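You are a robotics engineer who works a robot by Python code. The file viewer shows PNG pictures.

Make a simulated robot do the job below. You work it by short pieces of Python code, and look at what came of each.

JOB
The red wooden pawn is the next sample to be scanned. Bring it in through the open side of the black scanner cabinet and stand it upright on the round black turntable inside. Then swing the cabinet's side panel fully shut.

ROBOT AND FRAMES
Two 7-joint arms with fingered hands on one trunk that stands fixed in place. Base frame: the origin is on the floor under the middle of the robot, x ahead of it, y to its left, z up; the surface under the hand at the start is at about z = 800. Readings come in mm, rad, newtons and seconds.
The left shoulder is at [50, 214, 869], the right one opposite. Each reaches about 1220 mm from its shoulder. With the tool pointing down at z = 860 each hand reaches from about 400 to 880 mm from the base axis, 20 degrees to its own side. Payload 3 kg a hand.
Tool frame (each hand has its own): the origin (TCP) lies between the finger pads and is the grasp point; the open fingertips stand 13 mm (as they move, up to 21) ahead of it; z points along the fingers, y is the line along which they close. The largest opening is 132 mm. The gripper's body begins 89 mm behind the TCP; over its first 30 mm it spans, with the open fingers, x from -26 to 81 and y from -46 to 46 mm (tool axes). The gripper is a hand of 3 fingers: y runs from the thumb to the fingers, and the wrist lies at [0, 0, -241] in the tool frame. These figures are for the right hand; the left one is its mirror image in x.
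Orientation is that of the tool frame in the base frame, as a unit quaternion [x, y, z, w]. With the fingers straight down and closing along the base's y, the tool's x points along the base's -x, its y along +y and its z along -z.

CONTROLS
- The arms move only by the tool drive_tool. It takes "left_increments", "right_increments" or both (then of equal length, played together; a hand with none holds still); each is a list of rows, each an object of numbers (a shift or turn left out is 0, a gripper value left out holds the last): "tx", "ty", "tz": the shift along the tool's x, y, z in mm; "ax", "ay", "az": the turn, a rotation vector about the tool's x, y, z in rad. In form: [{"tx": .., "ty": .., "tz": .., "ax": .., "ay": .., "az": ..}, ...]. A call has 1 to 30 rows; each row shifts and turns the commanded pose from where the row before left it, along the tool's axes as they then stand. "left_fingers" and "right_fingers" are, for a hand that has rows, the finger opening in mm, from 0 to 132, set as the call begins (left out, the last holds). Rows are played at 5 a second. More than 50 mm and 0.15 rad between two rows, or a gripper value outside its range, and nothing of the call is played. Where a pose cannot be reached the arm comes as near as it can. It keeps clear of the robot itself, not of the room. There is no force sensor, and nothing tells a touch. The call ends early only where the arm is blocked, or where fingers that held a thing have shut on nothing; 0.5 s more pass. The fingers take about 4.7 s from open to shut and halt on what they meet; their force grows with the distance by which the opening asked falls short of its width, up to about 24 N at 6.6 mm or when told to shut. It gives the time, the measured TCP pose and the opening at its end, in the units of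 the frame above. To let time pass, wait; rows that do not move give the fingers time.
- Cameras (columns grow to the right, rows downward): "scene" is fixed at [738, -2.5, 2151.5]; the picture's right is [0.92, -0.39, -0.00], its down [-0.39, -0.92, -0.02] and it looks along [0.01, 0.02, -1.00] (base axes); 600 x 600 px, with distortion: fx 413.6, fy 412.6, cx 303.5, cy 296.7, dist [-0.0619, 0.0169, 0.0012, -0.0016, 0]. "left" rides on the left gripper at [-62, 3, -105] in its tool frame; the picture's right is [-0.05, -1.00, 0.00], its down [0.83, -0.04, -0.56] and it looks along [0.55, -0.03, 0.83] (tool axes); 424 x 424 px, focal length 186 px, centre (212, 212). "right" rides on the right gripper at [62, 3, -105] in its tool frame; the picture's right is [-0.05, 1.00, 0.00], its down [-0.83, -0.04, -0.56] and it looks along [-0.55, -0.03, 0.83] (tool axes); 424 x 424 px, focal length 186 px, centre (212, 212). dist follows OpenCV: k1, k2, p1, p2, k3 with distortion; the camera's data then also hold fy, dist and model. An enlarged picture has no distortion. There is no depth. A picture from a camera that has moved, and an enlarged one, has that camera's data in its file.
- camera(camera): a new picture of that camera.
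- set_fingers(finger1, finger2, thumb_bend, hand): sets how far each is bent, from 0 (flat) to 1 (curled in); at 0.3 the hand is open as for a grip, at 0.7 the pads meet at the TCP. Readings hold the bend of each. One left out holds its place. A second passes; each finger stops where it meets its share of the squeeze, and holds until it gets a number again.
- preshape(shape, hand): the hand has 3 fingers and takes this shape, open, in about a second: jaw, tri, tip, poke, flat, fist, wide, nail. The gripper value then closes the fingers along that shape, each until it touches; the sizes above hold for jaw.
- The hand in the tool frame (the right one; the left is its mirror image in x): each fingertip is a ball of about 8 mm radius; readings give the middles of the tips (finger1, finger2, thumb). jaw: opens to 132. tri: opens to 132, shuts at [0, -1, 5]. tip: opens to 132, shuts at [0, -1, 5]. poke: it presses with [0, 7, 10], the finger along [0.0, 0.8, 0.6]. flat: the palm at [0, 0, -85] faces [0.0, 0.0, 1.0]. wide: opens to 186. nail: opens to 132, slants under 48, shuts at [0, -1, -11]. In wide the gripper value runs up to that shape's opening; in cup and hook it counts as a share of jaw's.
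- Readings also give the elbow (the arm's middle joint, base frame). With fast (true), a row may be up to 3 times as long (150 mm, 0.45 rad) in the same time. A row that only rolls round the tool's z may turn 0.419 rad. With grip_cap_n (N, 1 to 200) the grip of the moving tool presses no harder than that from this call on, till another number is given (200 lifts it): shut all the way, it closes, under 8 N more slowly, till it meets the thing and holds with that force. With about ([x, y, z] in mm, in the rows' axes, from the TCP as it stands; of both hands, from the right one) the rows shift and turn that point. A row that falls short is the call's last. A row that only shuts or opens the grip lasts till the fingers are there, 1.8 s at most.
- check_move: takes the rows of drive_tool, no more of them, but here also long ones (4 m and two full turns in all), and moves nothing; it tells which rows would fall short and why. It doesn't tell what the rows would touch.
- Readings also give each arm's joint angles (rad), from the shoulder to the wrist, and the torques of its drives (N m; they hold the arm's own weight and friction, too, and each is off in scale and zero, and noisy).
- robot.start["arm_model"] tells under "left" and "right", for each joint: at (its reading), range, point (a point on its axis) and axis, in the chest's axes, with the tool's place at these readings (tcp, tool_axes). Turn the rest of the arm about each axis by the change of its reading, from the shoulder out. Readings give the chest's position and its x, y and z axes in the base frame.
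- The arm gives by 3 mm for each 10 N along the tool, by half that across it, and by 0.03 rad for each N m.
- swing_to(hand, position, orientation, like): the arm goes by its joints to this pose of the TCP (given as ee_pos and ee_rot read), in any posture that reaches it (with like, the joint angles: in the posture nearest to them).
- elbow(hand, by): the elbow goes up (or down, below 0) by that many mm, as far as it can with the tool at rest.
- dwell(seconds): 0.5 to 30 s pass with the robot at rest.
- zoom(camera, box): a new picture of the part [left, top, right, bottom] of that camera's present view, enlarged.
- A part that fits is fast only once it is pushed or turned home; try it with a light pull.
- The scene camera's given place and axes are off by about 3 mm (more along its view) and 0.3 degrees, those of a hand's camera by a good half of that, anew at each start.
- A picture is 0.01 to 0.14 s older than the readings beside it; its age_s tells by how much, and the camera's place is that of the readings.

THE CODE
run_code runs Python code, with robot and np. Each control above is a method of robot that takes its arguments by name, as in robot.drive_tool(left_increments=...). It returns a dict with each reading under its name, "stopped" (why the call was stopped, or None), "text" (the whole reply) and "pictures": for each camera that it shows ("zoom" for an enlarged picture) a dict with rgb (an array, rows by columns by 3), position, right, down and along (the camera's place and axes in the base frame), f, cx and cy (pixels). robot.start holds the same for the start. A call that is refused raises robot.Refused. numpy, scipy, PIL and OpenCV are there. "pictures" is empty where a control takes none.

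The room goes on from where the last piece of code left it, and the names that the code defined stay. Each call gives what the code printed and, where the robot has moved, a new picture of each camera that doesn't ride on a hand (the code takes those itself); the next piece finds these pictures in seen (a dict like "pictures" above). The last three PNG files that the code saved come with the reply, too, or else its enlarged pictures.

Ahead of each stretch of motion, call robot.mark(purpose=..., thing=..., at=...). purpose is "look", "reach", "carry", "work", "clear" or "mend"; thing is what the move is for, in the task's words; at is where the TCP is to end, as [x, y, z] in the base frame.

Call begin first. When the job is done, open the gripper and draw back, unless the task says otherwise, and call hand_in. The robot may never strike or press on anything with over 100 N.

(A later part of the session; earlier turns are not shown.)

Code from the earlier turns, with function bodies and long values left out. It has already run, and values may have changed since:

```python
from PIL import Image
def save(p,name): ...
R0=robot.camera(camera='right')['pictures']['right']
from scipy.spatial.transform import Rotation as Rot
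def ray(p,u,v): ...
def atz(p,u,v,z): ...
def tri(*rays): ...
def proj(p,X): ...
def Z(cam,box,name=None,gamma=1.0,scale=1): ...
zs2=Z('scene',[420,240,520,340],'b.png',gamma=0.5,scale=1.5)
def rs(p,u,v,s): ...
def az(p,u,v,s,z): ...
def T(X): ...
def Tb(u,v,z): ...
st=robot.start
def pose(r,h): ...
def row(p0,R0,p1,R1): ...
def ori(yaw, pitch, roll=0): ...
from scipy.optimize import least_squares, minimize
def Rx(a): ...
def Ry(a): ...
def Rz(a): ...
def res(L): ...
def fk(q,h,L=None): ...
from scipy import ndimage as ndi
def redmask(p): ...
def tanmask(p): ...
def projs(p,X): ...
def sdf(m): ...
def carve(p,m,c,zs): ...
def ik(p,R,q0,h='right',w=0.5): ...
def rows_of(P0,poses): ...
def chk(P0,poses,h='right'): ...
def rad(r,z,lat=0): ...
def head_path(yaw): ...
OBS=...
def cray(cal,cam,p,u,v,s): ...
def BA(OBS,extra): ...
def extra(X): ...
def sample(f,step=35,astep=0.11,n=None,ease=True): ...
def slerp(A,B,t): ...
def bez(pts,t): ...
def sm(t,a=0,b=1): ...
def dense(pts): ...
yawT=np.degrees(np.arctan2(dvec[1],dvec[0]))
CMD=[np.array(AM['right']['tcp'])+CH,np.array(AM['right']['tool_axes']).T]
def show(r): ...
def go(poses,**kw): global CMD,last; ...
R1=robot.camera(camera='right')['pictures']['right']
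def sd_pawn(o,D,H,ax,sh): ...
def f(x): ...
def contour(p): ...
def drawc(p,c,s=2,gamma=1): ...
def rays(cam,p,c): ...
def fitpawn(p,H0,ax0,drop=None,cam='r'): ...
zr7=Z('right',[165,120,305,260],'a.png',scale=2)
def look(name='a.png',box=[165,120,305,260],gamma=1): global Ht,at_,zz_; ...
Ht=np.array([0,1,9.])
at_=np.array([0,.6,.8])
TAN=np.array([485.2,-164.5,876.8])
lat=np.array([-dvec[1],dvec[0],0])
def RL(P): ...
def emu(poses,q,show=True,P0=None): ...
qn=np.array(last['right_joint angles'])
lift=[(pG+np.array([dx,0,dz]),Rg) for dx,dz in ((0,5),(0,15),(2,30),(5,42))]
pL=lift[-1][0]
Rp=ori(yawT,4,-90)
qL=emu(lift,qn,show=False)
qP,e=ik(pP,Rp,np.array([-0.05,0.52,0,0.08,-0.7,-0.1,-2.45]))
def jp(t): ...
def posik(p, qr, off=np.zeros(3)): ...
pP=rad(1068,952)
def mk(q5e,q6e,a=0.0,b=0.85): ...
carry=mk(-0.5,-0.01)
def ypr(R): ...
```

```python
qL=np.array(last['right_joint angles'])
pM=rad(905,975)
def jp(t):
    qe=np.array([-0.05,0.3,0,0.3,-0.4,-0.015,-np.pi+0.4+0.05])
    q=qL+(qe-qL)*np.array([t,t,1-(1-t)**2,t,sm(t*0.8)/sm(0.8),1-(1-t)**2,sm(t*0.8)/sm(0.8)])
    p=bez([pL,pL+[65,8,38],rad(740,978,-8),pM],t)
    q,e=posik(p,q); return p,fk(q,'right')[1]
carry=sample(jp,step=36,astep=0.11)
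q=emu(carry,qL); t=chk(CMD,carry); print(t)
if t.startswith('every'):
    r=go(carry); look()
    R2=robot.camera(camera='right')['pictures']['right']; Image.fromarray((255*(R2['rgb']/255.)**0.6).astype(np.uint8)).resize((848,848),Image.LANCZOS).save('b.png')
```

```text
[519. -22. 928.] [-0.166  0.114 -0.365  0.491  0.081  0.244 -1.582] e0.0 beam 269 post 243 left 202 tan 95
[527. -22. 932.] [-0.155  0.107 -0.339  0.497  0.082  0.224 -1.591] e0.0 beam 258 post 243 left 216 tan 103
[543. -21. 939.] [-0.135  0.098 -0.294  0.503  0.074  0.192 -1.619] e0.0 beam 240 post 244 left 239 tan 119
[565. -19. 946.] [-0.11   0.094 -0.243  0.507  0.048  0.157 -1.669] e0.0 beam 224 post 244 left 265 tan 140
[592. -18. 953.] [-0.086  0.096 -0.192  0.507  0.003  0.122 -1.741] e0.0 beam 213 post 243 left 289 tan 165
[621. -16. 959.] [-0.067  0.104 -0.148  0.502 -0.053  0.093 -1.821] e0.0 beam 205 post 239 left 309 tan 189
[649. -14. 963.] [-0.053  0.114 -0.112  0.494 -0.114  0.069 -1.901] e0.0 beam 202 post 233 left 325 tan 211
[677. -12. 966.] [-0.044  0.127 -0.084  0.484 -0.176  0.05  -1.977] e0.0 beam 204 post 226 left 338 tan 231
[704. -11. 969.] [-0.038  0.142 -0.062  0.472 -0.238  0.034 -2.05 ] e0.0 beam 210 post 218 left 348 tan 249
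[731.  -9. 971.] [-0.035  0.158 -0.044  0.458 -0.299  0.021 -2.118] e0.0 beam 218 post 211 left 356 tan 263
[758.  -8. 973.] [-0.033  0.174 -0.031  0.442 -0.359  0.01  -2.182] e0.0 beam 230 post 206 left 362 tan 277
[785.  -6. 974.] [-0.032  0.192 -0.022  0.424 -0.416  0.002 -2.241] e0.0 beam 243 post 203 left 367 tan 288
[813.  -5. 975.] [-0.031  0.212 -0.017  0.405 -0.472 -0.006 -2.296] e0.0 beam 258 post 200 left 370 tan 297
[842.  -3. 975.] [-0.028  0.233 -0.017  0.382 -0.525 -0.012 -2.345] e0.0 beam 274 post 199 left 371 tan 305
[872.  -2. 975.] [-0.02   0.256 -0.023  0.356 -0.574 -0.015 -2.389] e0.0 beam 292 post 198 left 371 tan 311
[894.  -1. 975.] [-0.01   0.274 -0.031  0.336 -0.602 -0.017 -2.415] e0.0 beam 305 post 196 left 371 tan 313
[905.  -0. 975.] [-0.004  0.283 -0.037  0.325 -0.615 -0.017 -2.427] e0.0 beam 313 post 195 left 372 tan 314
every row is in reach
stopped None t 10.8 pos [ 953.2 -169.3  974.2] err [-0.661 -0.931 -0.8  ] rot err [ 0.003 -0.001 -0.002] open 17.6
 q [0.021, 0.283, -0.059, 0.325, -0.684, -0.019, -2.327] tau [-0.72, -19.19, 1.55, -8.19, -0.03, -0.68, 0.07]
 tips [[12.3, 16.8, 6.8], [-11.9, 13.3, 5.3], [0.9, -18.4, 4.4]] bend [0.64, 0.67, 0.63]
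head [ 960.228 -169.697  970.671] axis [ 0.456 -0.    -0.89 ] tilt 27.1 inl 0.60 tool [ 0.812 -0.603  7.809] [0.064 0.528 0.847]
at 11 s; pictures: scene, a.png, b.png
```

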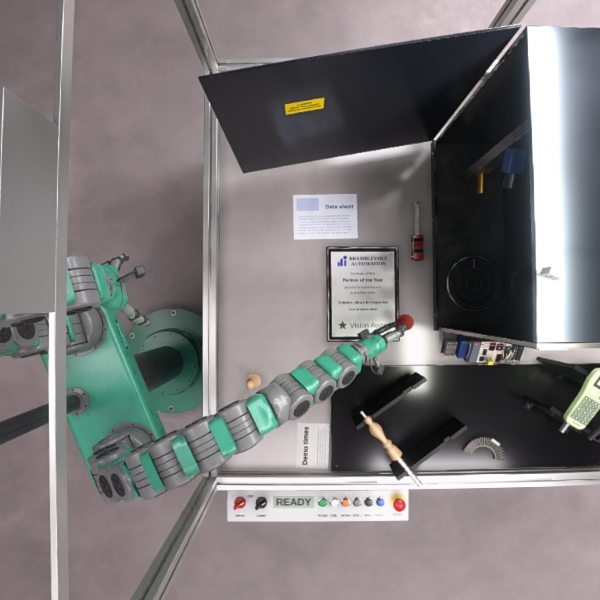

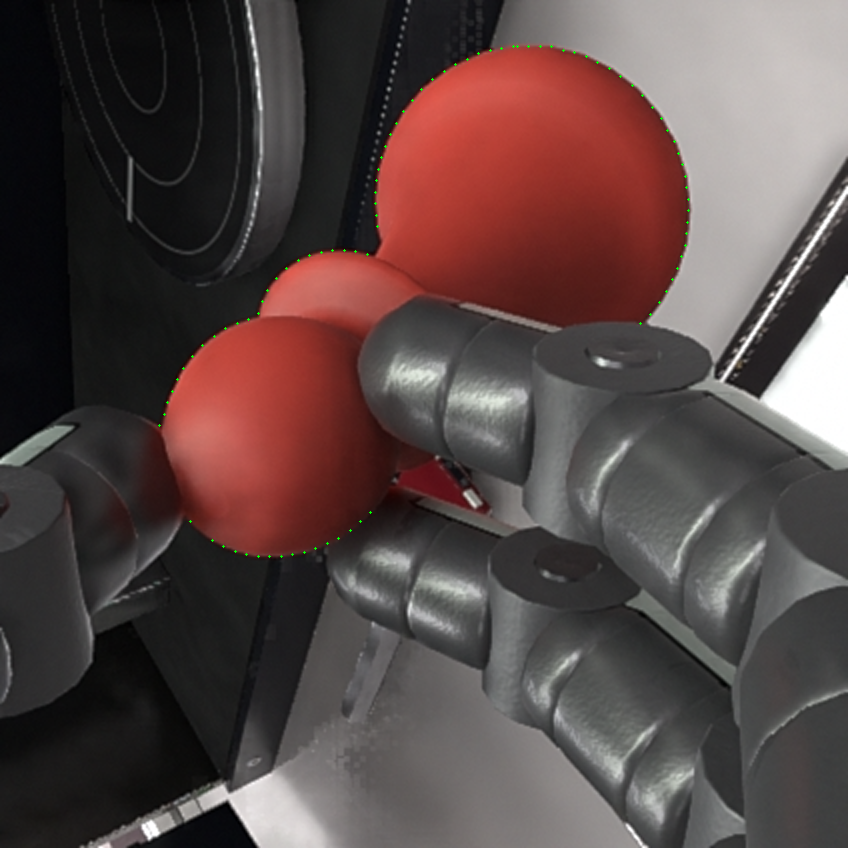

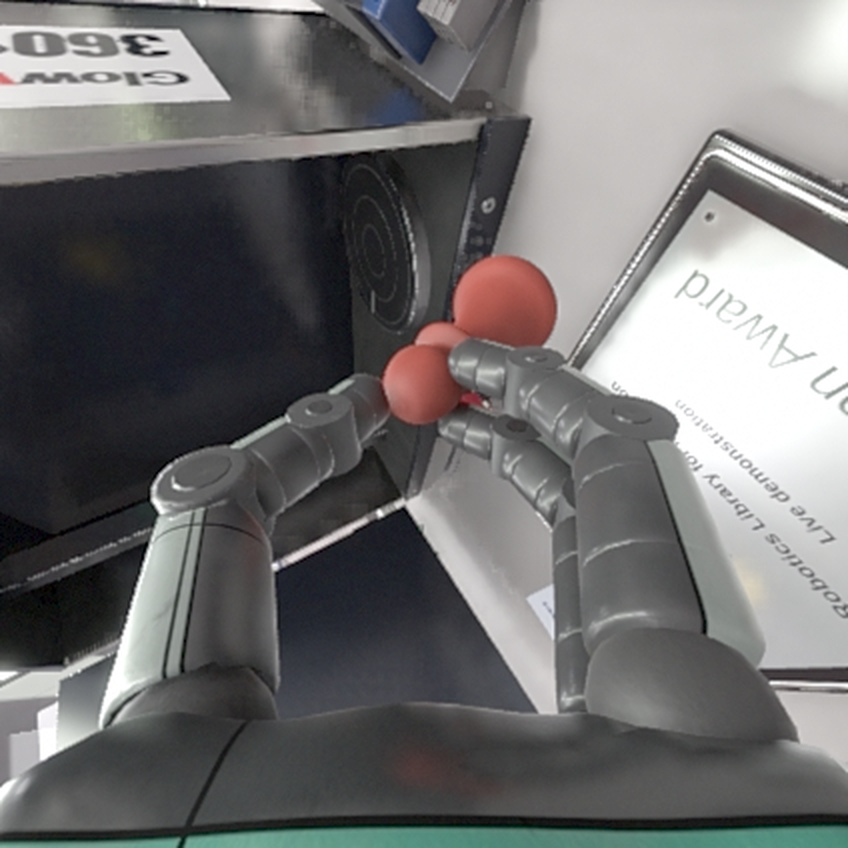

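```python
zr8=Z('right',[155,50,275,170],'a.png',gamma=0.5,scale=2)
zr9=Z('right',[320,50,424,154],'b.png',gamma=1,scale=2)
zr10=Z('right',[180,215,280,315],'c.png',gamma=0.5,scale=2)
print(last['time'])
```

```text
10.8
at 11 s; pictures: a.png, b.png, c.png
```

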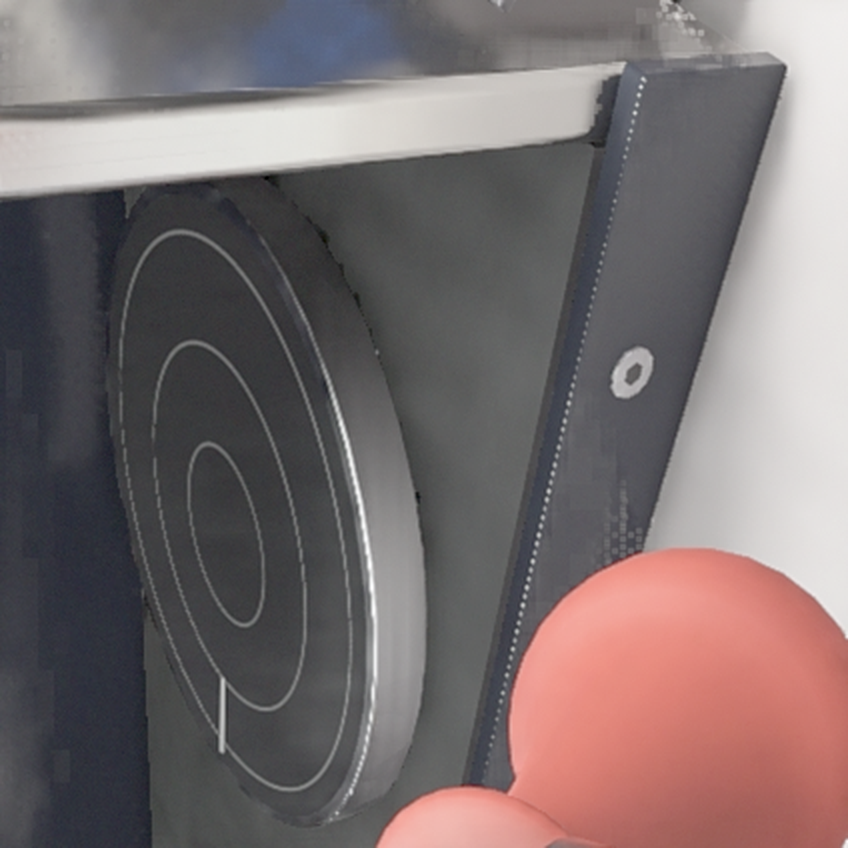

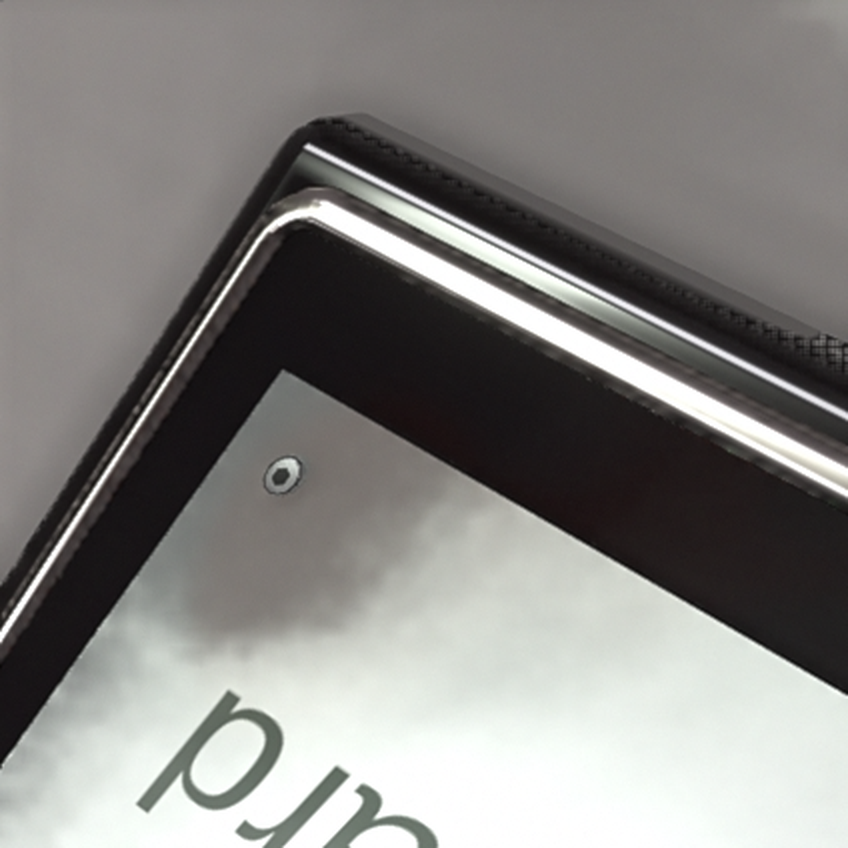

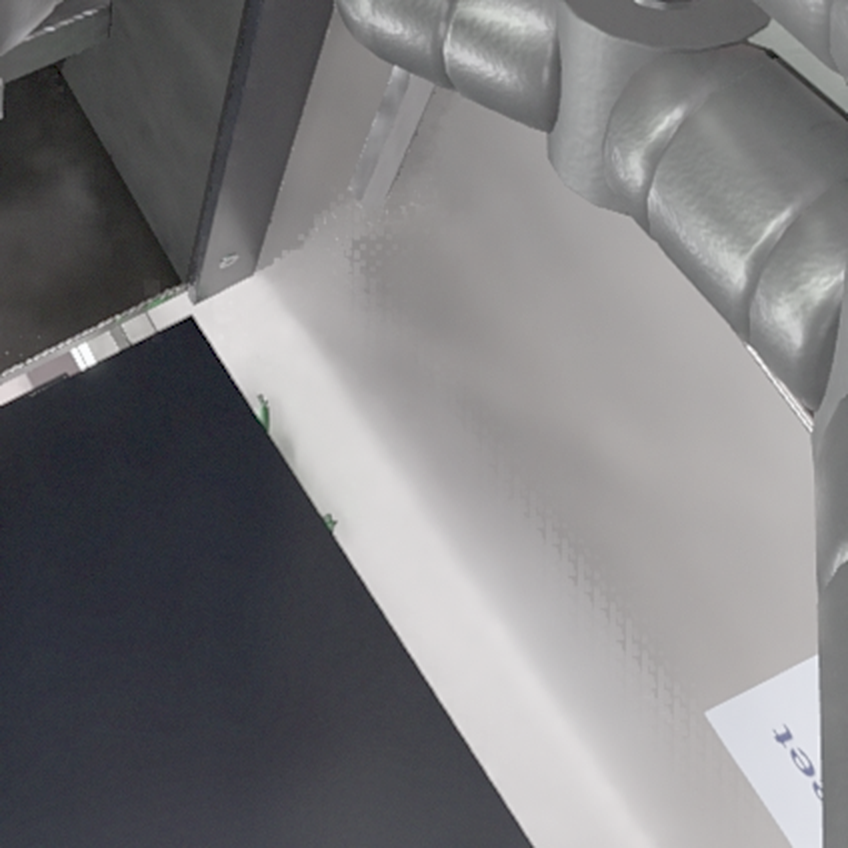

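```python
OBS['tt'].append(('r',zr8,223.5,531,2)); OBS['mi'].append(('r',zr8,223,679,2)); OBS['mo'].append(('r',zr8,222,752,2))
OBS['screw'].append(('r',zr8,632.5,373,2)); OBS['sillb'].append(('r',zr8,786,65,2)); OBS['pl2'].append(('r',zr9,281,476,2))
OBS['sillt']=[('s',zs2,147,807,1.5),('r',zr8,641,70,2)]
cal,X,sd,c=BA(OBS,extra); print(c,cal)
for n in ('tt','mi','mo','screw','sillb','sillt','pl2','redhead','demo1'): print(n,X[n],sd[n],RL(X[n]))
def rz(cam,p,u,v,s,z): o,d=cray(cal,cam,p,u,v,s); return o+d*(z-o[2])/d[2]
for u,v in ((351,660),(365,660),(374,660),(380,660),(182,231),(284,790),(121,380)): P=rz('r',zr8,u,v,2,X['tt'][2]); print(u,v,np.linalg.norm(P-X['tt']),RL(P))
```

```text
15.386155186997419 {'s': array([-2.028,  0.667, -1.248, -0.   , -0.002,  0.003]), 'r': array([ 1.308,  0.001, -0.552,  0.   ,  0.001, -0.002]), 'l': array([-0.339,  0.547,  1.56 , -0.001, -0.001, -0.   ])}
tt [1256.467 -151.328  854.098] [1.76  1.231 1.425] [1208.079    1.846  854.098]
mi [1275.837 -103.86   854.126] [1.781 1.258 1.429] [1229.806   48.283  854.126]
mo [1287.648  -75.624  854.115] [1.793 1.28  1.429] [1243.017   75.891  854.115]
screw [1109.934 -196.64   819.275] [1.659 1.088 1.616] [1059.458  -36.061  819.275]
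sillb [1091.345 -244.111  800.156] [1.668 1.09  1.621] [1038.513  -82.54   800.156]
sillt [1091.774 -244.837  833.461] [1.661 1.114 1.622] [1038.904  -83.287  833.461]
pl2 [ 960.648 -199.543  813.266] [1.211 1.007 1.629] [910.215 -31.475 813.266]
redhead [ 560.946 -215.254  876.193] [0.99  0.876 1.799] [510.228 -27.123 876.193]
demo1 [ 561.584 -348.605  800.027] [1.213 1.082 1.62 ] [ 504.179 -160.339  800.027]
351 660 76.58136505407532 [1135.814   27.192  854.098]
365 660 83.83081652621875 [1127.769   25.883  854.098]
374 660 88.42764556559084 [1122.755   25.068  854.098]
380 660 91.45894033058708 [1119.479   24.535  854.098]
182 231 74.34469663911125 [1201.945  -72.245  854.098]
284 790 77.10771145876036 [1194.521   77.752  854.098]
121 380 73.59363126498154 [1270.326  -37.414  854.098]
at 11 s; pictures: none, as the robot has not moved
```

```python
TT=X['tt'].copy(); ZT=854.0; LH=76.7; RB=24.3
def foot(H,ax):
    B=H+ax*LH; dn=np.array([0,0,-1.])+ax*ax[2]; dn/=np.linalg.norm(dn); return B+dn*RB
qM=np.array(last['right_joint angles'])
qE,e=posik(rad(1088,936,2),[-0.05,0.55,0,0.02,-0.35,-0.012,-np.pi+0.35]); pE,RE,_=fk(qE,'right'); print(qE,e,ypr(RE))
for t in np.linspace(0,1,11):
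    p,R,pts=fk(qM+(qE-qM)*t,'right'); a=R@at_
    print(RL(p).round(),'foot',RL(foot(p+R@Ht,a)).round(),'tilt %.0f'%np.degrees(np.arccos(-a[2])),'tan %.0f'%(np.min(np.linalg.norm(dense(pts)-TAN,axis=1))-13.4),'cam',T(p+R@[81,0,-89]).round())
```

```text
[-0.048  0.548  0.     0.022 -0.35  -0.012 -2.792] 5.115907697472721e-13 [ 3.5  7.3 -0.1]
[905.  -1. 974.] foot [925.  -2. 892.] tilt 27 tan 313 cam [-196.  -94. 1016.]
[934.   5. 973.] foot [958.   4. 891.] tilt 30 tan 312 cam [-173.  -77. 1011.]
[962.   9. 971.] foot [989.   8. 890.] tilt 32 tan 307 cam [-150.  -62. 1005.]
[987.  12. 968.] foot [1017.   11.  889.] tilt 34 tan 298 cam [-130.  -50.  999.]
[1009.   13.  965.] foot [1043.   12.  887.] tilt 37 tan 285 cam [-111.  -39.  993.]
[1029.   14.  961.] foot [1066.   13.  884.] tilt 39 tan 266 cam [-94. -31. 986.]
[1046.   13.  957.] foot [1086.   11.  881.] tilt 41 tan 242 cam [-79. -25. 978.]
[1061.   11.  952.] foot [1104.    9.  878.] tilt 44 tan 217 cam [-66. -20. 971.]
[1073.    8.  947.] foot [1119.    6.  875.] tilt 46 tan 191 cam [-55. -17. 963.]
[1082.    5.  941.] foot [1131.    2.  872.] tilt 49 tan 165 cam [-47. -16. 955.]
[1088.    2.  936.] foot [1140.   -2.  868.] tilt 51 tan 138 cam [-41. -16. 947.]
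at 11 s; pictures: none, as the robot has not moved
```

```python
def swing(q):
    global CMD,last
    p,R,_=fk(q,'right')
    last=robot.swing_to(hand='right',position=[float(v) for v in p],orientation=[float(v) for v in Rot.from_matrix(R).as_quat()],like=[float(v) for v in q])
    CMD=[p,R]; show(last); return last
r=swing(qE); print(r['text'].split('\n')[0])
Hh,ax=look(box=[150,95,320,265],gamma=0.6); print('head',RL(Hh),'foot',RL(foot(Hh,ax)))
zs11=Z('scene',[410,235,510,335],'b.png',gamma=0.6,scale=1.5)
R3=robot.camera(camera='right')['pictures']['right']; Image.fromarray((255*(R3['rgb']/255.)**0.6).astype(np.uint8)).resize((848,848),Image.LANCZOS).save('c.png')
```

```text
stopped None t 14.2 pos [1136.4 -157.1  935.9] err [-0.131  0.096 -0.1  ] rot err [-0.003  0.    -0.003] open 17.9
 q [-0.079, 0.548, 0.021, 0.021, -0.586, -0.012, -2.555] tau [-1.15, -23.5, -0.46, -9.08, 0.1, -1.32, 0.04]
 tips [[12.3, 16.8, 6.8], [-11.9, 13.3, 5.3], [0.9, -18.4, 4.4]] bend [0.65, 0.67, 0.63]
time: 14.2
head [1143.529 -161.037  932.63 ] axis [ 0.771 -0.029 -0.636] tilt 50.5 inl 0.64 tool [4.333 2.376 7.252] [0.072 0.534 0.842]
head [1094.796   -2.187  932.63 ] foot [1138.323   -6.028  865.072]
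at 14 s; pictures: scene, a.png, b.png, c.png
```

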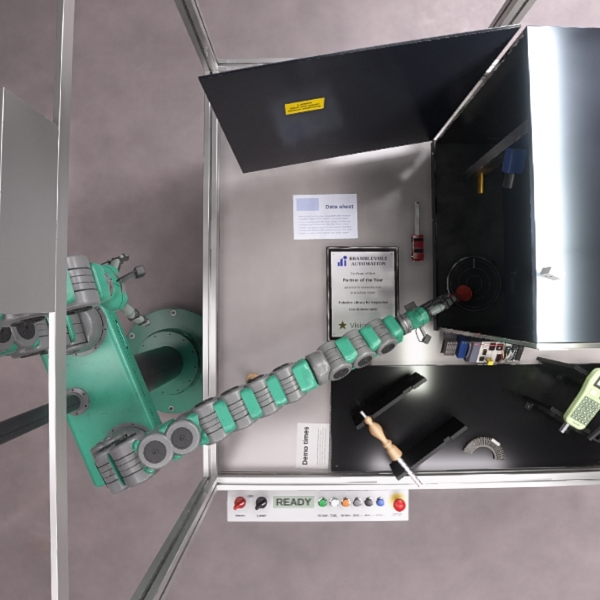

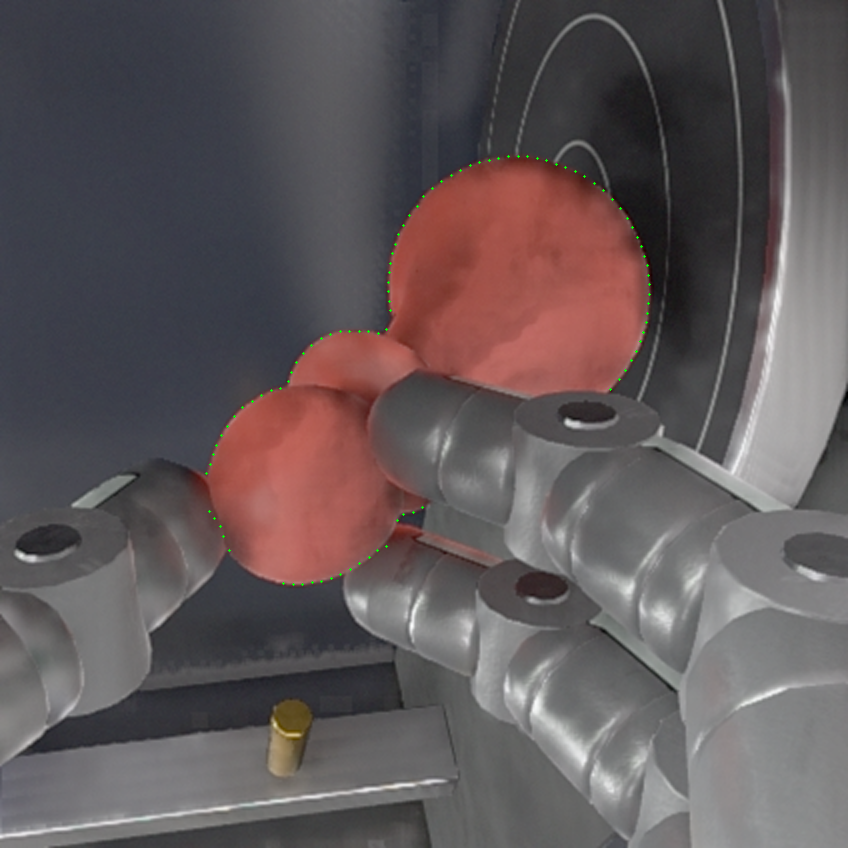

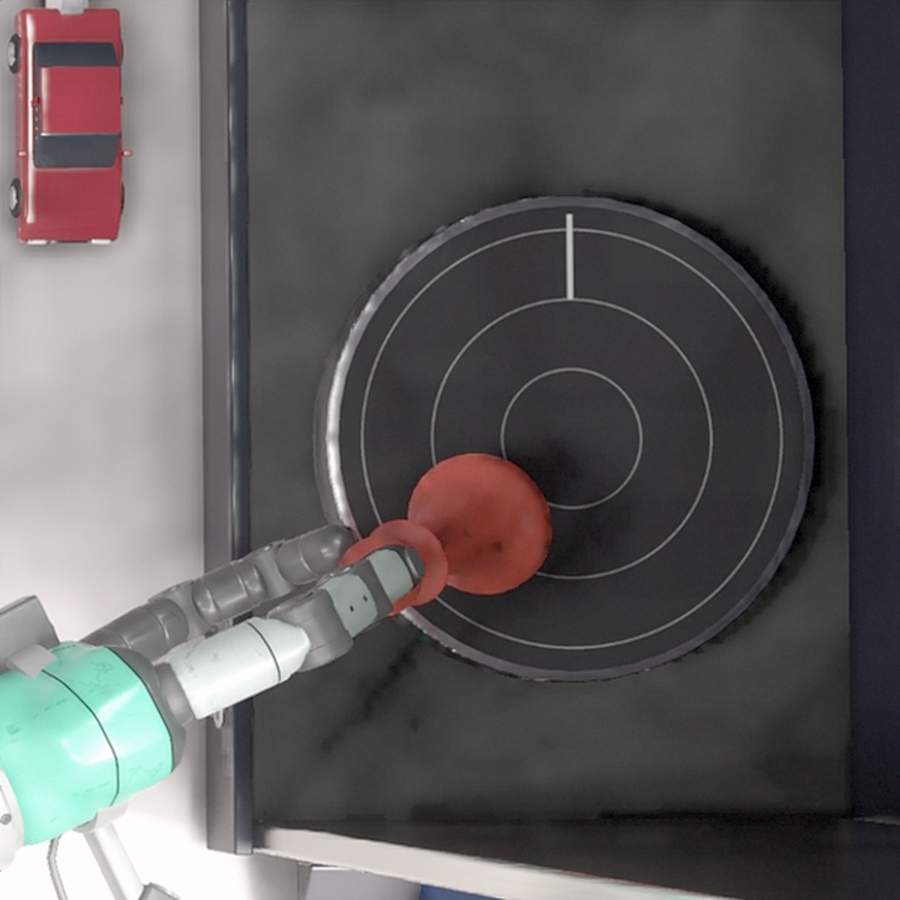

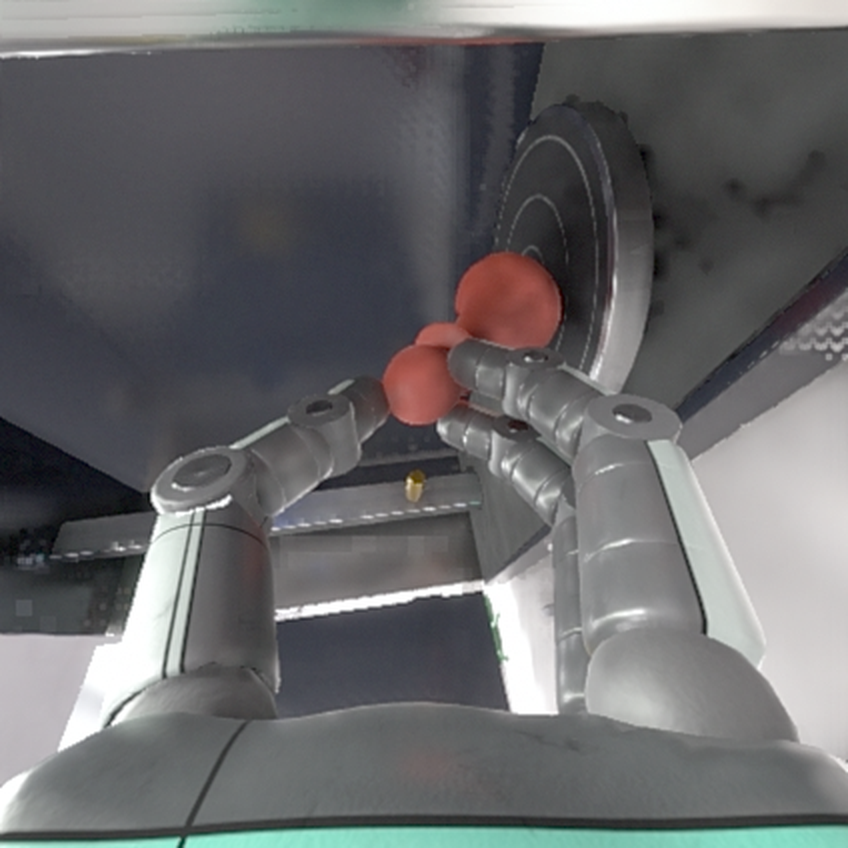

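```python
p_,R_=pose(last,'right')
for p in (zz_,R3): print(R_.T@(p['position']-p_),R_.T@p['along'])
p0_,R0_=pose(st,'right'); CT=dict(position=R0_.T@(R0['position']-p0_),right=R0_.T@R0['right'],down=R0_.T@R0['down'],along=R0_.T@R0['along']); print(CT)
cal['0']=np.zeros(6)
def rebase(pic,P):
    q=dict(pic); q['position']=P[0]+P[1]@CT['position']
    for k in ('right','down','along'): q[k]=P[1]@CT[k]
    return q
zq=rebase(zz_,CMD)
for cm in ('0','r'):
    Hh,ax,c,fr=fitpawn(zq,CMD[0]+CMD[1]@[1,0,8],CMD[1]@at_,cam=cm); print(cm,CMD[1].T@(Hh-CMD[0]),CMD[1].T@ax,fr,RL(foot(Hh,ax)))
zr11=rebase(Z('right',[195,45,345,195],'a.png',gamma=0.6,scale=2),CMD)
```

```text
[  62.67     4.641 -104.206] [-0.556 -0.03   0.831]
[  62.67     4.641 -104.206] [-0.556 -0.03   0.831]
{'position': array([  61.8,    3.8, -104.7]), 'right': array([-0.051,  0.999,  0.001]), 'down': array([-0.831, -0.043, -0.554]), 'along': array([-0.553, -0.029,  0.832])}
0 [3.542 0.178 7.37 ] [0.073 0.535 0.842] 0.6410256410256411 [1138.791   -5.086  867.278]
r [3.819 1.657 6.929] [0.075 0.535 0.842] 0.6410256410256411 [1138.193   -5.463  865.886]
at 14 s; pictures: a.png
```

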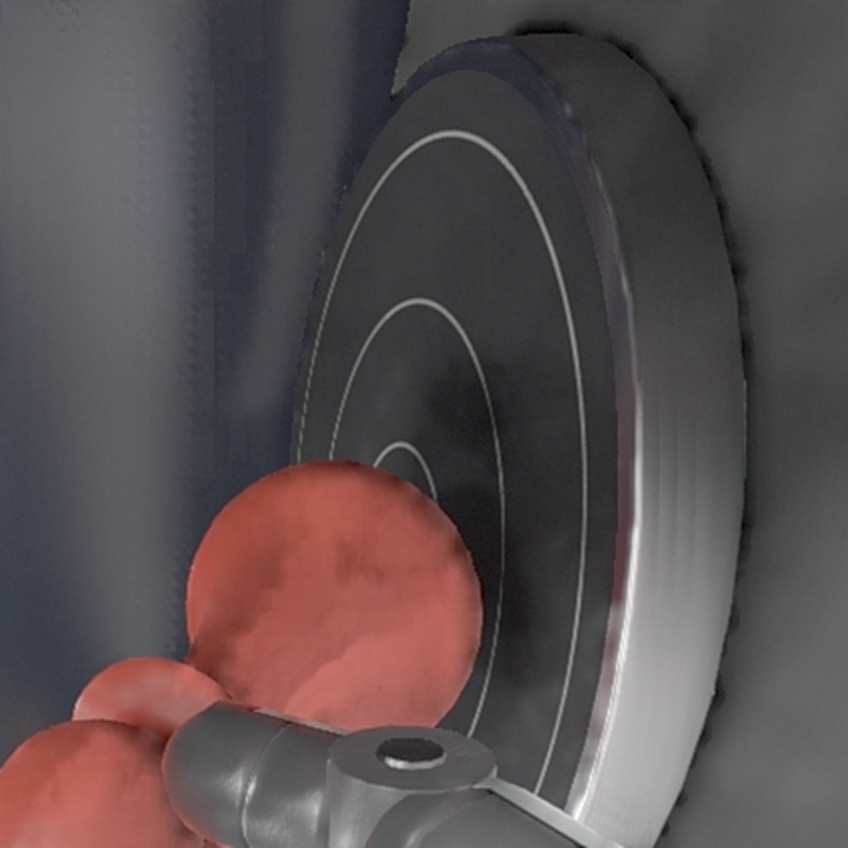

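```python
CT['position']=np.array([62,3.3,-104.9])
def fitrings(p,C0,cam='0',radii=(25.25,50.5,75.75),name=None):
    g=p['rgb'].astype(float).mean(2); ridge=ndi.gaussian_filter(g,0.7)-ndi.median_filter(g,9)
    bad=ndi.binary_dilation(redmask(p)&(p['rgb'][...,0]>40),iterations=5)|(ndi.median_filter(g,9)>45)
    vv,uu=np.nonzero((ridge>9)&~bad); c=np.c_[uu,vv].astype(float); o,D=rays(cam,p,c)
    def f(x,D=D):
        n=np.array([x[3]/100,x[4]/100,1]); n/=np.linalg.norm(n); C=C0+x[:3]
        P=o+D*(((C-o)@n)/(D@n))[:,None]; rr=np.linalg.norm(P-C,axis=1); k=np.array(radii)[np.argmin(np.abs(rr[:,None]-np.array(radii)),1)]
        e=(P-C)/rr[:,None]; Q=C+e*k[:,None]; tn=np.cross(n,e); nn=np.cross(Q-o,tn); nn/=np.linalg.norm(nn,axis=1)[:,None]
        return np.r_[(nn*D).sum(1)*p['f'],x[3:]*3]
    best=None
    for dz in (-2,0,2):
      for dx in (-3,0,3):
        x=np.array([dx,0,dz,0,0.]); keep=np.abs(f(x)[:-2])<12
        for fs in (3,1): s=least_squares(lambda x:f(x,D[keep]),x,loss='cauchy',f_scale=fs); x=s.x
        k2=np.abs(f(x)[:-2])<1.5
        if best is None or k2.sum()>best[0]: best=(k2.sum(),x,k2)
    x=least_squares(lambda x:f(x,D[best[2]]),best[1]).x
    if name: Image.fromarray(drawc(p,c[best[2]][::4],gamma=0.6)).save(name)
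    return C0+x[:3],x[3:],best[0]
zr11=rebase(zr11,CMD)
C,tl,n=fitrings(zr11,TT,name='a.png'); print(RL(C),tl,n)
print(RL(fitrings(zr8,TT)[0]),fitrings(zr8,TT)[1:])
for nm,p in (('pre',zr7),('R2',R2),('R3',R3),('now',zz_)):
    Hh,ax,c,fr=fitpawn(rebase(p,CMD),CMD[0]+CMD[1]@[1,0,8],CMD[1]@at_,cam='0'); print(nm,CMD[1].T@(Hh-CMD[0]),CMD[1].T@ax,fr,RL(foot(Hh,ax)))
print({k:zz_[k] for k in ('f','cx','cy')})
```

```text
[1209.688    3.679  855.353] [-0.01 -0.56] 2787
[1210.98     3.528  854.372] (array([-0.004, -0.348]), np.int64(2999))
pre [2.529 0.187 8.383] [-0.     0.604  0.797] 0.6622516556291391 [1134.077    0.033  863.706]
R2 [ 3.846 -0.585  8.13 ] [0.056 0.516 0.855] 0.588957055214724 [1141.215   -4.433  868.93 ]
R3 [ 3.98  -0.829  6.742] [0.076 0.535 0.841] 0.6459627329192547 [1138.29    -5.703  868.359]
now [ 3.742 -0.322  7.17 ] [0.073 0.535 0.842] 0.6410256410256411 [1138.658   -5.289  867.799]
{'f': 462.5, 'cx': 154.6, 'cy': 291.8}
at 14 s; pictures: a.png
```

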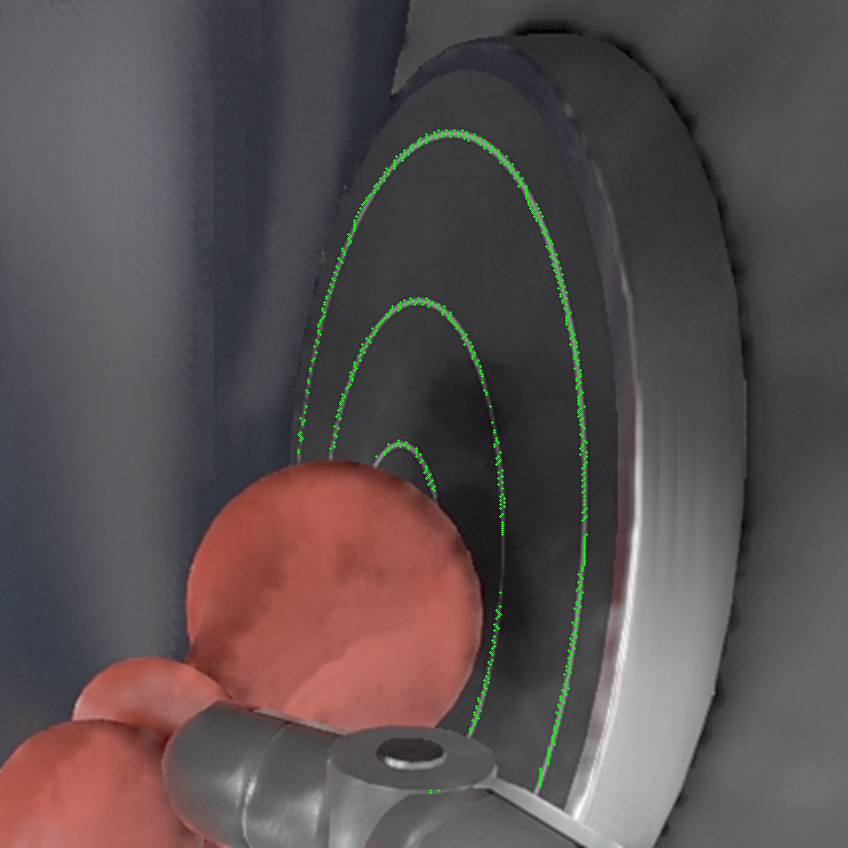

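```python
I0=(np.zeros(3),np.eye(3))
def onx(p,u,v,s,x):
    o,d=rs(rebase(p,I0),u,v,s); return o+d*(x-o[0])/d[0]
for nm,p,pip,dip,tip in (('132',R0,(725,438),(682,364),(73.7,5.2)),('60',R1,(697,425),(603,357),(38,5.2)),('pinch',R3,(632,413),(536,357),(16.5,5.8))):
    a=onx(p,*pip,2,22.5); b=onx(p,*dip,2,21.5); print(nm,a,b,'distal angle inward',np.degrees(np.arctan2(b[1]-tip[0],tip[1]-b[2])),np.hypot(b[1]-tip[0],tip[1]-b[2]))
# best reach of the tips
def maxreach(off,z,q5=-0.3):
    def tip(x):
        q=[x[3],x[0],x[4],x[1],q5,x[2],-np.pi-q5]; p,R,_=fk(q,'right'); return RL(p+R@np.array(off)),R
    r=minimize(lambda x:-tip(x)[0][0],[0.6,-0.03,0,-0.05,0],constraints=[dict(type='eq',fun=lambda x:tip(x)[0][1:]-[3,z]),dict(type='eq',fun=lambda x:100*tip(x)[1][:,2]@lat)],method='SLSQP')
    return tip(r.x)[0][0],ypr(tip(r.x)[1]),r.x
for y in (17,38,55,74):
    for q5 in (-0.2,-0.4,-0.6): print(y,q5,maxreach([0,y,5.4],908,q5))
```

```text
132 [ 22.5    52.46  -53.577] [ 21.5    63.216 -22.484] distal angle inward -20.742370280282103 29.602880285542916
60 [ 22.5    50.273 -49.424] [ 21.5    46.86  -16.357] distal angle inward 22.34307121018033 23.30723332936065
pinch [ 22.5    40.983 -44.578] [ 21.5    30.342 -14.394] distal angle inward 34.42777409748647 24.482770541315503
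17 -0.2 (np.float64(1096.814887138272), array([2.9, 2.7, 0.3]), array([ 0.606, -0.047, -0.004, -0.071,  0.012]))
17 -0.4 (np.float64(1096.8002709392524), array([2.9, 2.9, 0.2]), array([ 0.607, -0.049, -0.001, -0.067,  0.009]))
17 -0.6 (np.float64(1096.800228026053), array([2.9, 3. , 0.2]), array([ 0.607, -0.049,  0.   , -0.062,  0.006]))
38 -0.2 (np.float64(1098.35292045075), array([ 2.9, -0.4,  0.9]), array([ 0.606, -0.05 , -0.019, -0.099,  0.031]))
38 -0.4 (np.float64(1098.1164419492864), array([2.9, 0.5, 0.7]), array([ 0.608, -0.056, -0.007, -0.089,  0.025]))
38 -0.6 (np.float64(1098.0437762567392), array([2.9, 0.8, 0.5]), array([ 0.608, -0.058, -0.003, -0.079,  0.017]))
55 -0.2 (np.float64(1100.3844516869822), array([ 2.9, -2.7,  1.3]), array([ 0.606, -0.053, -0.029, -0.121,  0.046]))
55 -0.4 (np.float64(1099.8157185233342), array([ 2.9, -1.4,  1. ]), array([ 0.608, -0.062, -0.011, -0.106,  0.036]))
55 -0.6 (np.float64(1099.6310565516349), array([ 2.9, -0.9,  0.7]), array([ 0.609, -0.065, -0.005, -0.091,  0.026]))
74 -0.2 (np.float64(1103.4008416676866), array([ 2.9, -5. ,  1.7]), array([ 0.605, -0.055, -0.038, -0.144,  0.061]))
74 -0.4 (np.float64(1102.3401247609584), array([ 2.9, -3.4,  1.4]), array([ 0.609, -0.068, -0.015, -0.124,  0.048]))
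74 -0.6 (np.float64(1101.9955080351697), array([ 2.9, -2.8,  1. ]), array([ 0.61 , -0.073, -0.007, -0.103,  0.034]))
at 14 s; pictures: none, as the robot has not moved
```

```python
Ht=np.array([3.5,-0.3,7.4]); at_=np.array([0.073,0.535,0.842]); at_/=np.linalg.norm(at_); ZT=855.3
Rd=ori(3.5,3.0,-90); pd=rad(1089.6,920,10); pd[2]+=ZT-foot(pd+Rd@Ht,Rd@at_)[2]
print(RL(pd),RL(foot(pd+Rd@Ht,Rd@at_)),np.degrees(np.arccos(-(Rd@at_)[2])))
pa,Ra=CMD[0].copy(),CMD[1].copy()
down=[(pa+(pd-pa)*np.array([a,a,b]),slerp(Ra,Rd,a)) for a,b in ((.2,.15),(.55,.42),(.85,.7),(1,.9),(1,1))]
emu(down,np.array(last['right_joint angles'])); t=chk(CMD,down); print(t)
def look2(box=[150,70,345,265]):
    global Ht,at_,zz_,Cc
    zz_=rebase(Z('right',box),CMD)
    Hh,ax,c,fr=fitpawn(zz_,CMD[0]+CMD[1]@Ht,CMD[1]@at_,cam='0'); Ht=CMD[1].T@(Hh-CMD[0]); at_=CMD[1].T@ax
    print('head',RL(Hh),'foot',RL(foot(Hh,ax)),'tilt %.1f az %.1f'%(np.degrees(np.arccos(-ax[2])),np.degrees(np.arctan2(ax[1],ax[0]))),'inl %.2f'%fr,'tool',Ht,at_)
    Image.fromarray(drawc(zz_,c,gamma=0.6)).save('a.png')
    try: Cc,tl,n=fitrings(zz_,rad(1209.7,855.3,3.7)); print('turntable',RL(Cc),tl,n)
    except Exception as e: print('rings',e)
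    global zsc; zsc=Z('scene',[410,235,510,335],'b.png',gamma=0.6,scale=1.5)
    return Hh,ax
if t.startswith('every'):
    robot.mark(purpose='carry',thing='red wooden pawn',at=[float(v) for v in pd])
    go(down); look2()
```

```text
[1089.6     10.     919.561] [1145.423    2.768  855.3  ] 54.67708781072788
[1088.    4.  934.] [-0.108  0.554  0.04   0.018 -0.582 -0.02  -2.556] e0.0 beam 538 post 210 left 424 tan 131
[1089.    6.  929.] [-0.151  0.566  0.067  0.007 -0.573 -0.027 -2.556] e0.0 beam 543 post 217 left 423 tan 117
[1089.    9.  924.] [-0.171  0.581  0.079 -0.008 -0.566 -0.03  -2.553] e0.0 beam 548 post 220 left 422 tan 101
[1090.   10.  921.] [-0.173  0.591  0.08  -0.019 -0.563 -0.029 -2.551] e0.0 beam 550 post 221 left 421 tan 91
[1090.   10.  920.] [-0.171  0.593  0.078 -0.021 -0.562 -0.028 -2.551] e0.0 beam 550 post 220 left 422 tan 90
every row is in reach
stopped None t 15.7 pos [1137.2 -149.2  920.3] err [-0.528 -0.075  0.739] rot err [ 0.003  0.001 -0.   ] open 17.5
 q [-0.176, 0.592, 0.082, -0.019, -0.567, -0.03, -2.543] tau [-0.41, -23.07, 0.14, -9.42, 0.18, -1.27, 0.05]
 tips [[12.3, 16.8, 6.8], [-11.9, 13.3, 5.3], [0.9, -18.4, 4.4]] bend [0.64, 0.67, 0.63]
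head [1097.473    6.429  919.456] foot [1146.116    1.529  855.555] tilt 55.0 az -2.9 inl 0.64 tool [ 3.657 -0.305  7.828] [0.091 0.53  0.843]
turntable [1209.709    1.307  855.673] [-0.183 -0.052] 1520
at 16 s; pictures: scene, a.png, b.png
```

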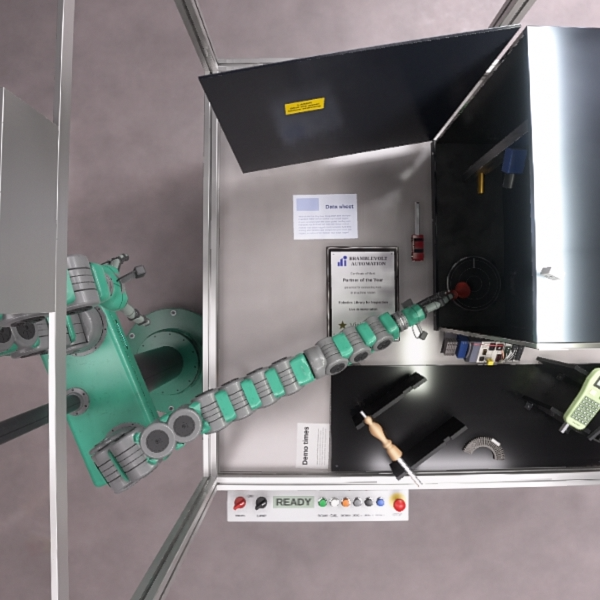

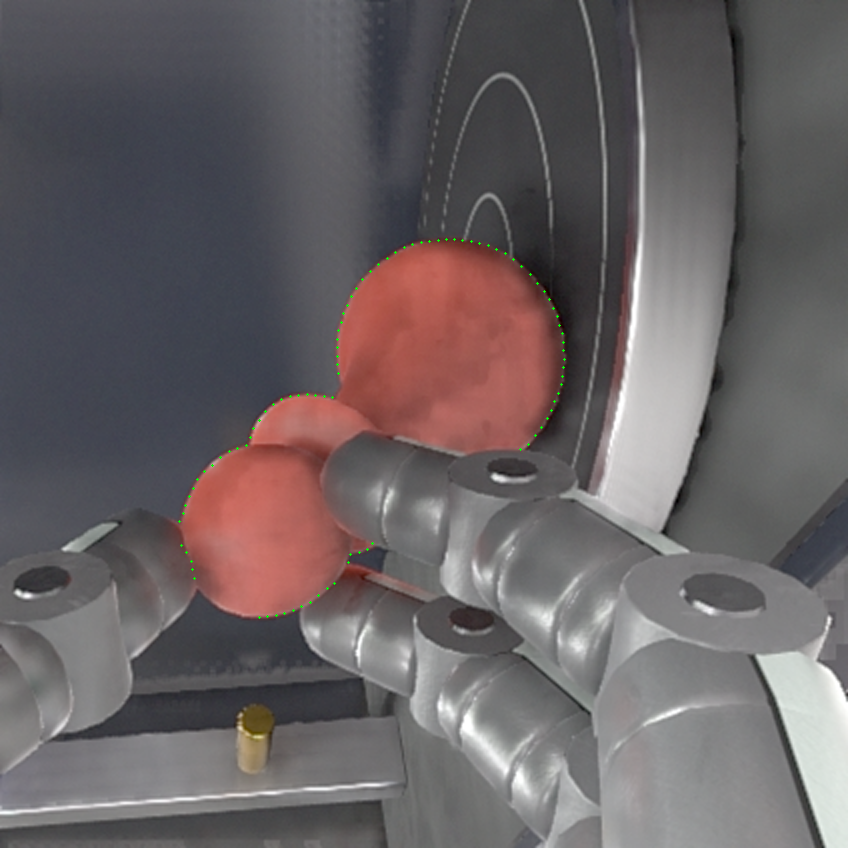

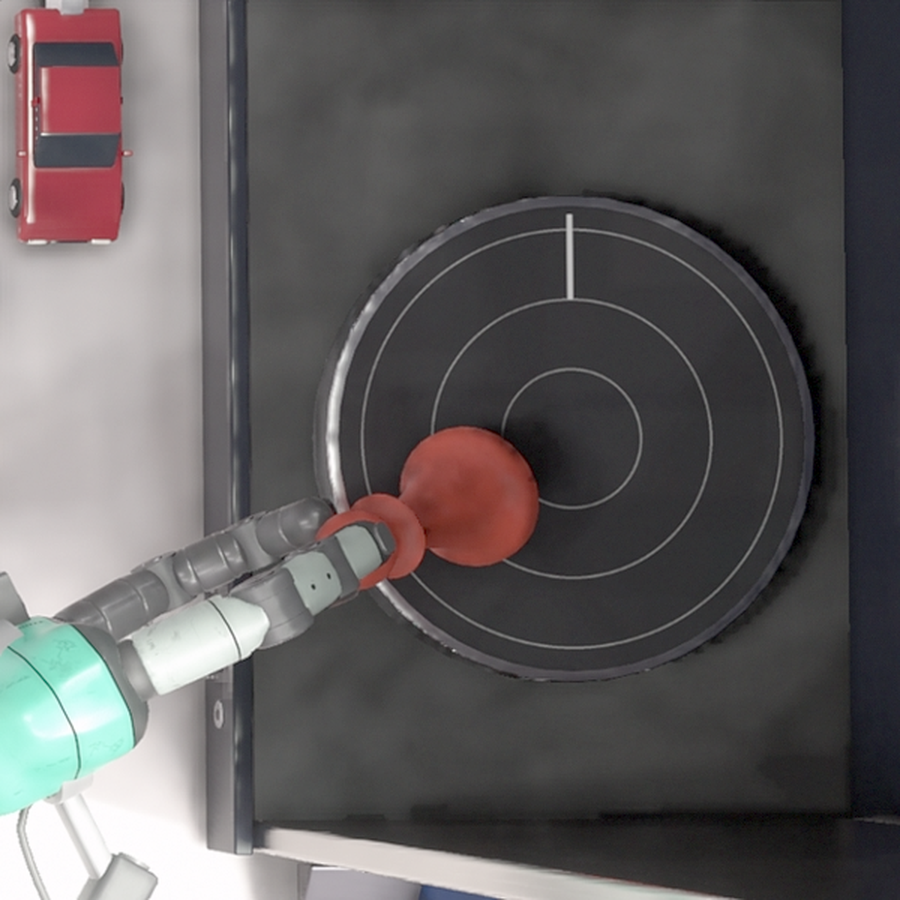

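```python
robot.mark(purpose='carry',thing='red wooden pawn',at=[float(v) for v in rad(1093,990,4)])
pa=CMD[0].copy()
r=go([(pa+lat*(-1.7)+[0,0,1.7],Rd),(pa+lat*(-3.4)+[0,0,3.2],Rd)],right_fingers=24,grip_cap_n=8)
look2()
rr=robot.camera(camera='right'); print(rr['text'][:300], rr.keys())
```

```text
stopped None t 16.6 pos [1137.4 -153.3  923.3] err [-0.498 -0.779  0.539] rot err [ 0.003 -0.001 -0.002] open 21.2
 q [-0.176, 0.585, 0.086, -0.012, -0.571, -0.033, -2.543] tau [0.25, -20.15, -0.34, -10.32, 0.21, -0.47, 0.08]
 tips [[12.2, 20.1, 5.3], [-12.6, 17.1, 4.5], [0.1, -21.7, 3.9]] bend [0.63, 0.65, 0.63]
head [1099.255    3.433  922.159] foot [1142.34    -1.896  854.419] tilt 50.2 az -4.2 inl 0.61 tool [3.272 0.097 9.639] [0.103 0.599 0.794]
turntable [1209.605    2.202  854.891] [-0.021 -0.047] 1456
taken dict_keys(['stopped', 'text', 'taken', 'pictures'])
at 17 s; pictures: scene, a.png, b.png
```

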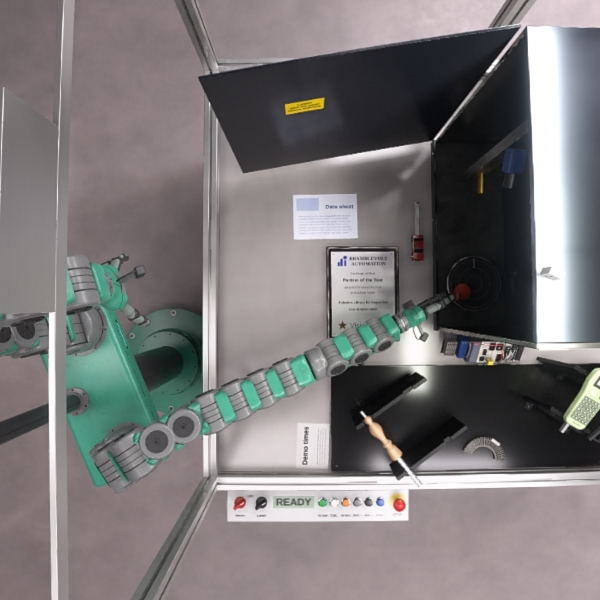

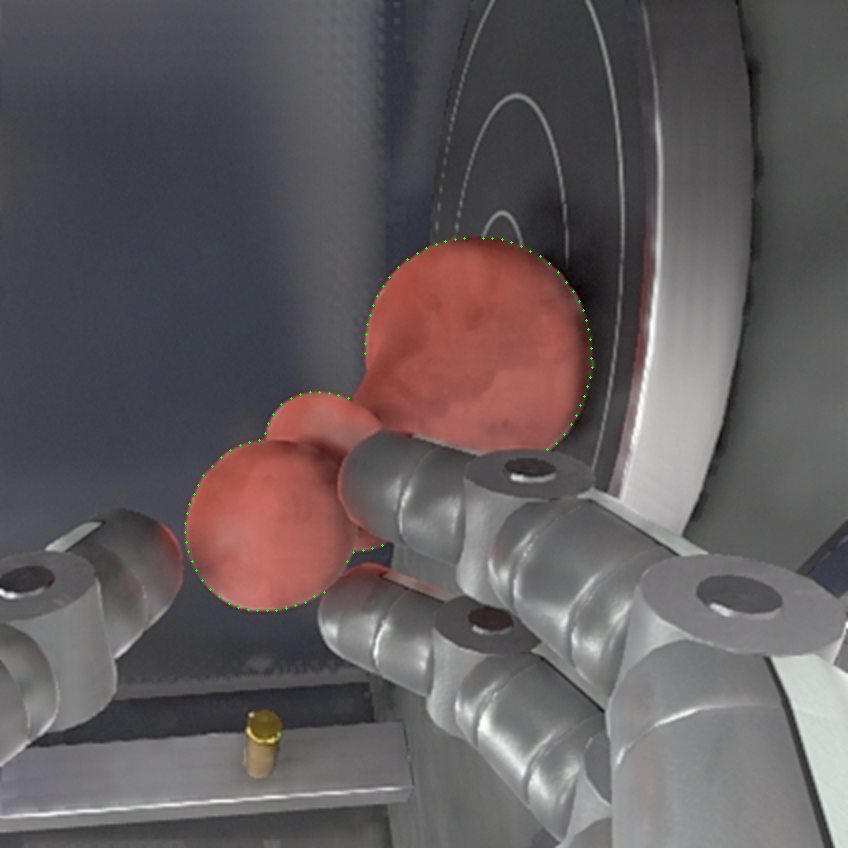

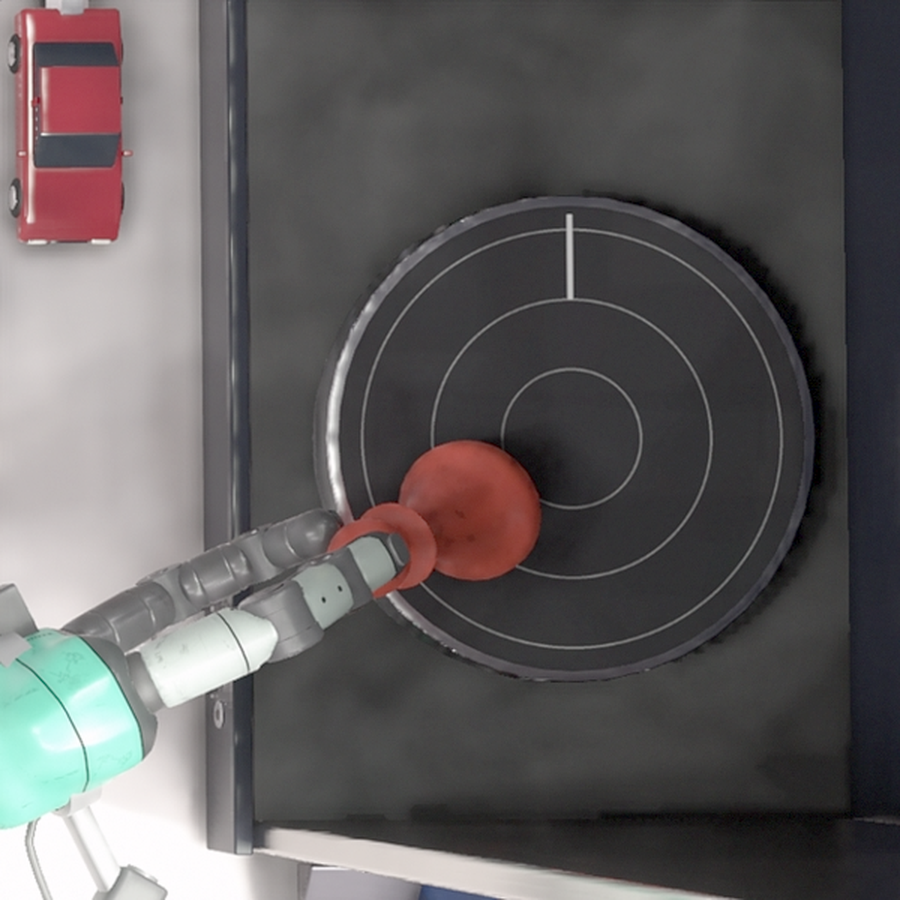

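```python
prev=zz_['rgb'].copy()
look2()
d=np.abs(zz_['rgb'].astype(float)-prev).mean(2); print(d.mean(),(d>20).sum())
Image.fromarray(np.clip(d*6,0,255).astype(np.uint8)).save('b.png')
```

```text
head [1099.15     3.325  922.115] foot [1142.329   -1.901  854.427] tilt 50.3 az -4.0 inl 0.63 tool [3.379 0.147 9.535] [0.101 0.598 0.795]
turntable [1209.489    2.202  854.933] [-0.006 -0.064] 1478
1.421817521063249 0
at 17 s; pictures: a.png, b.png
```

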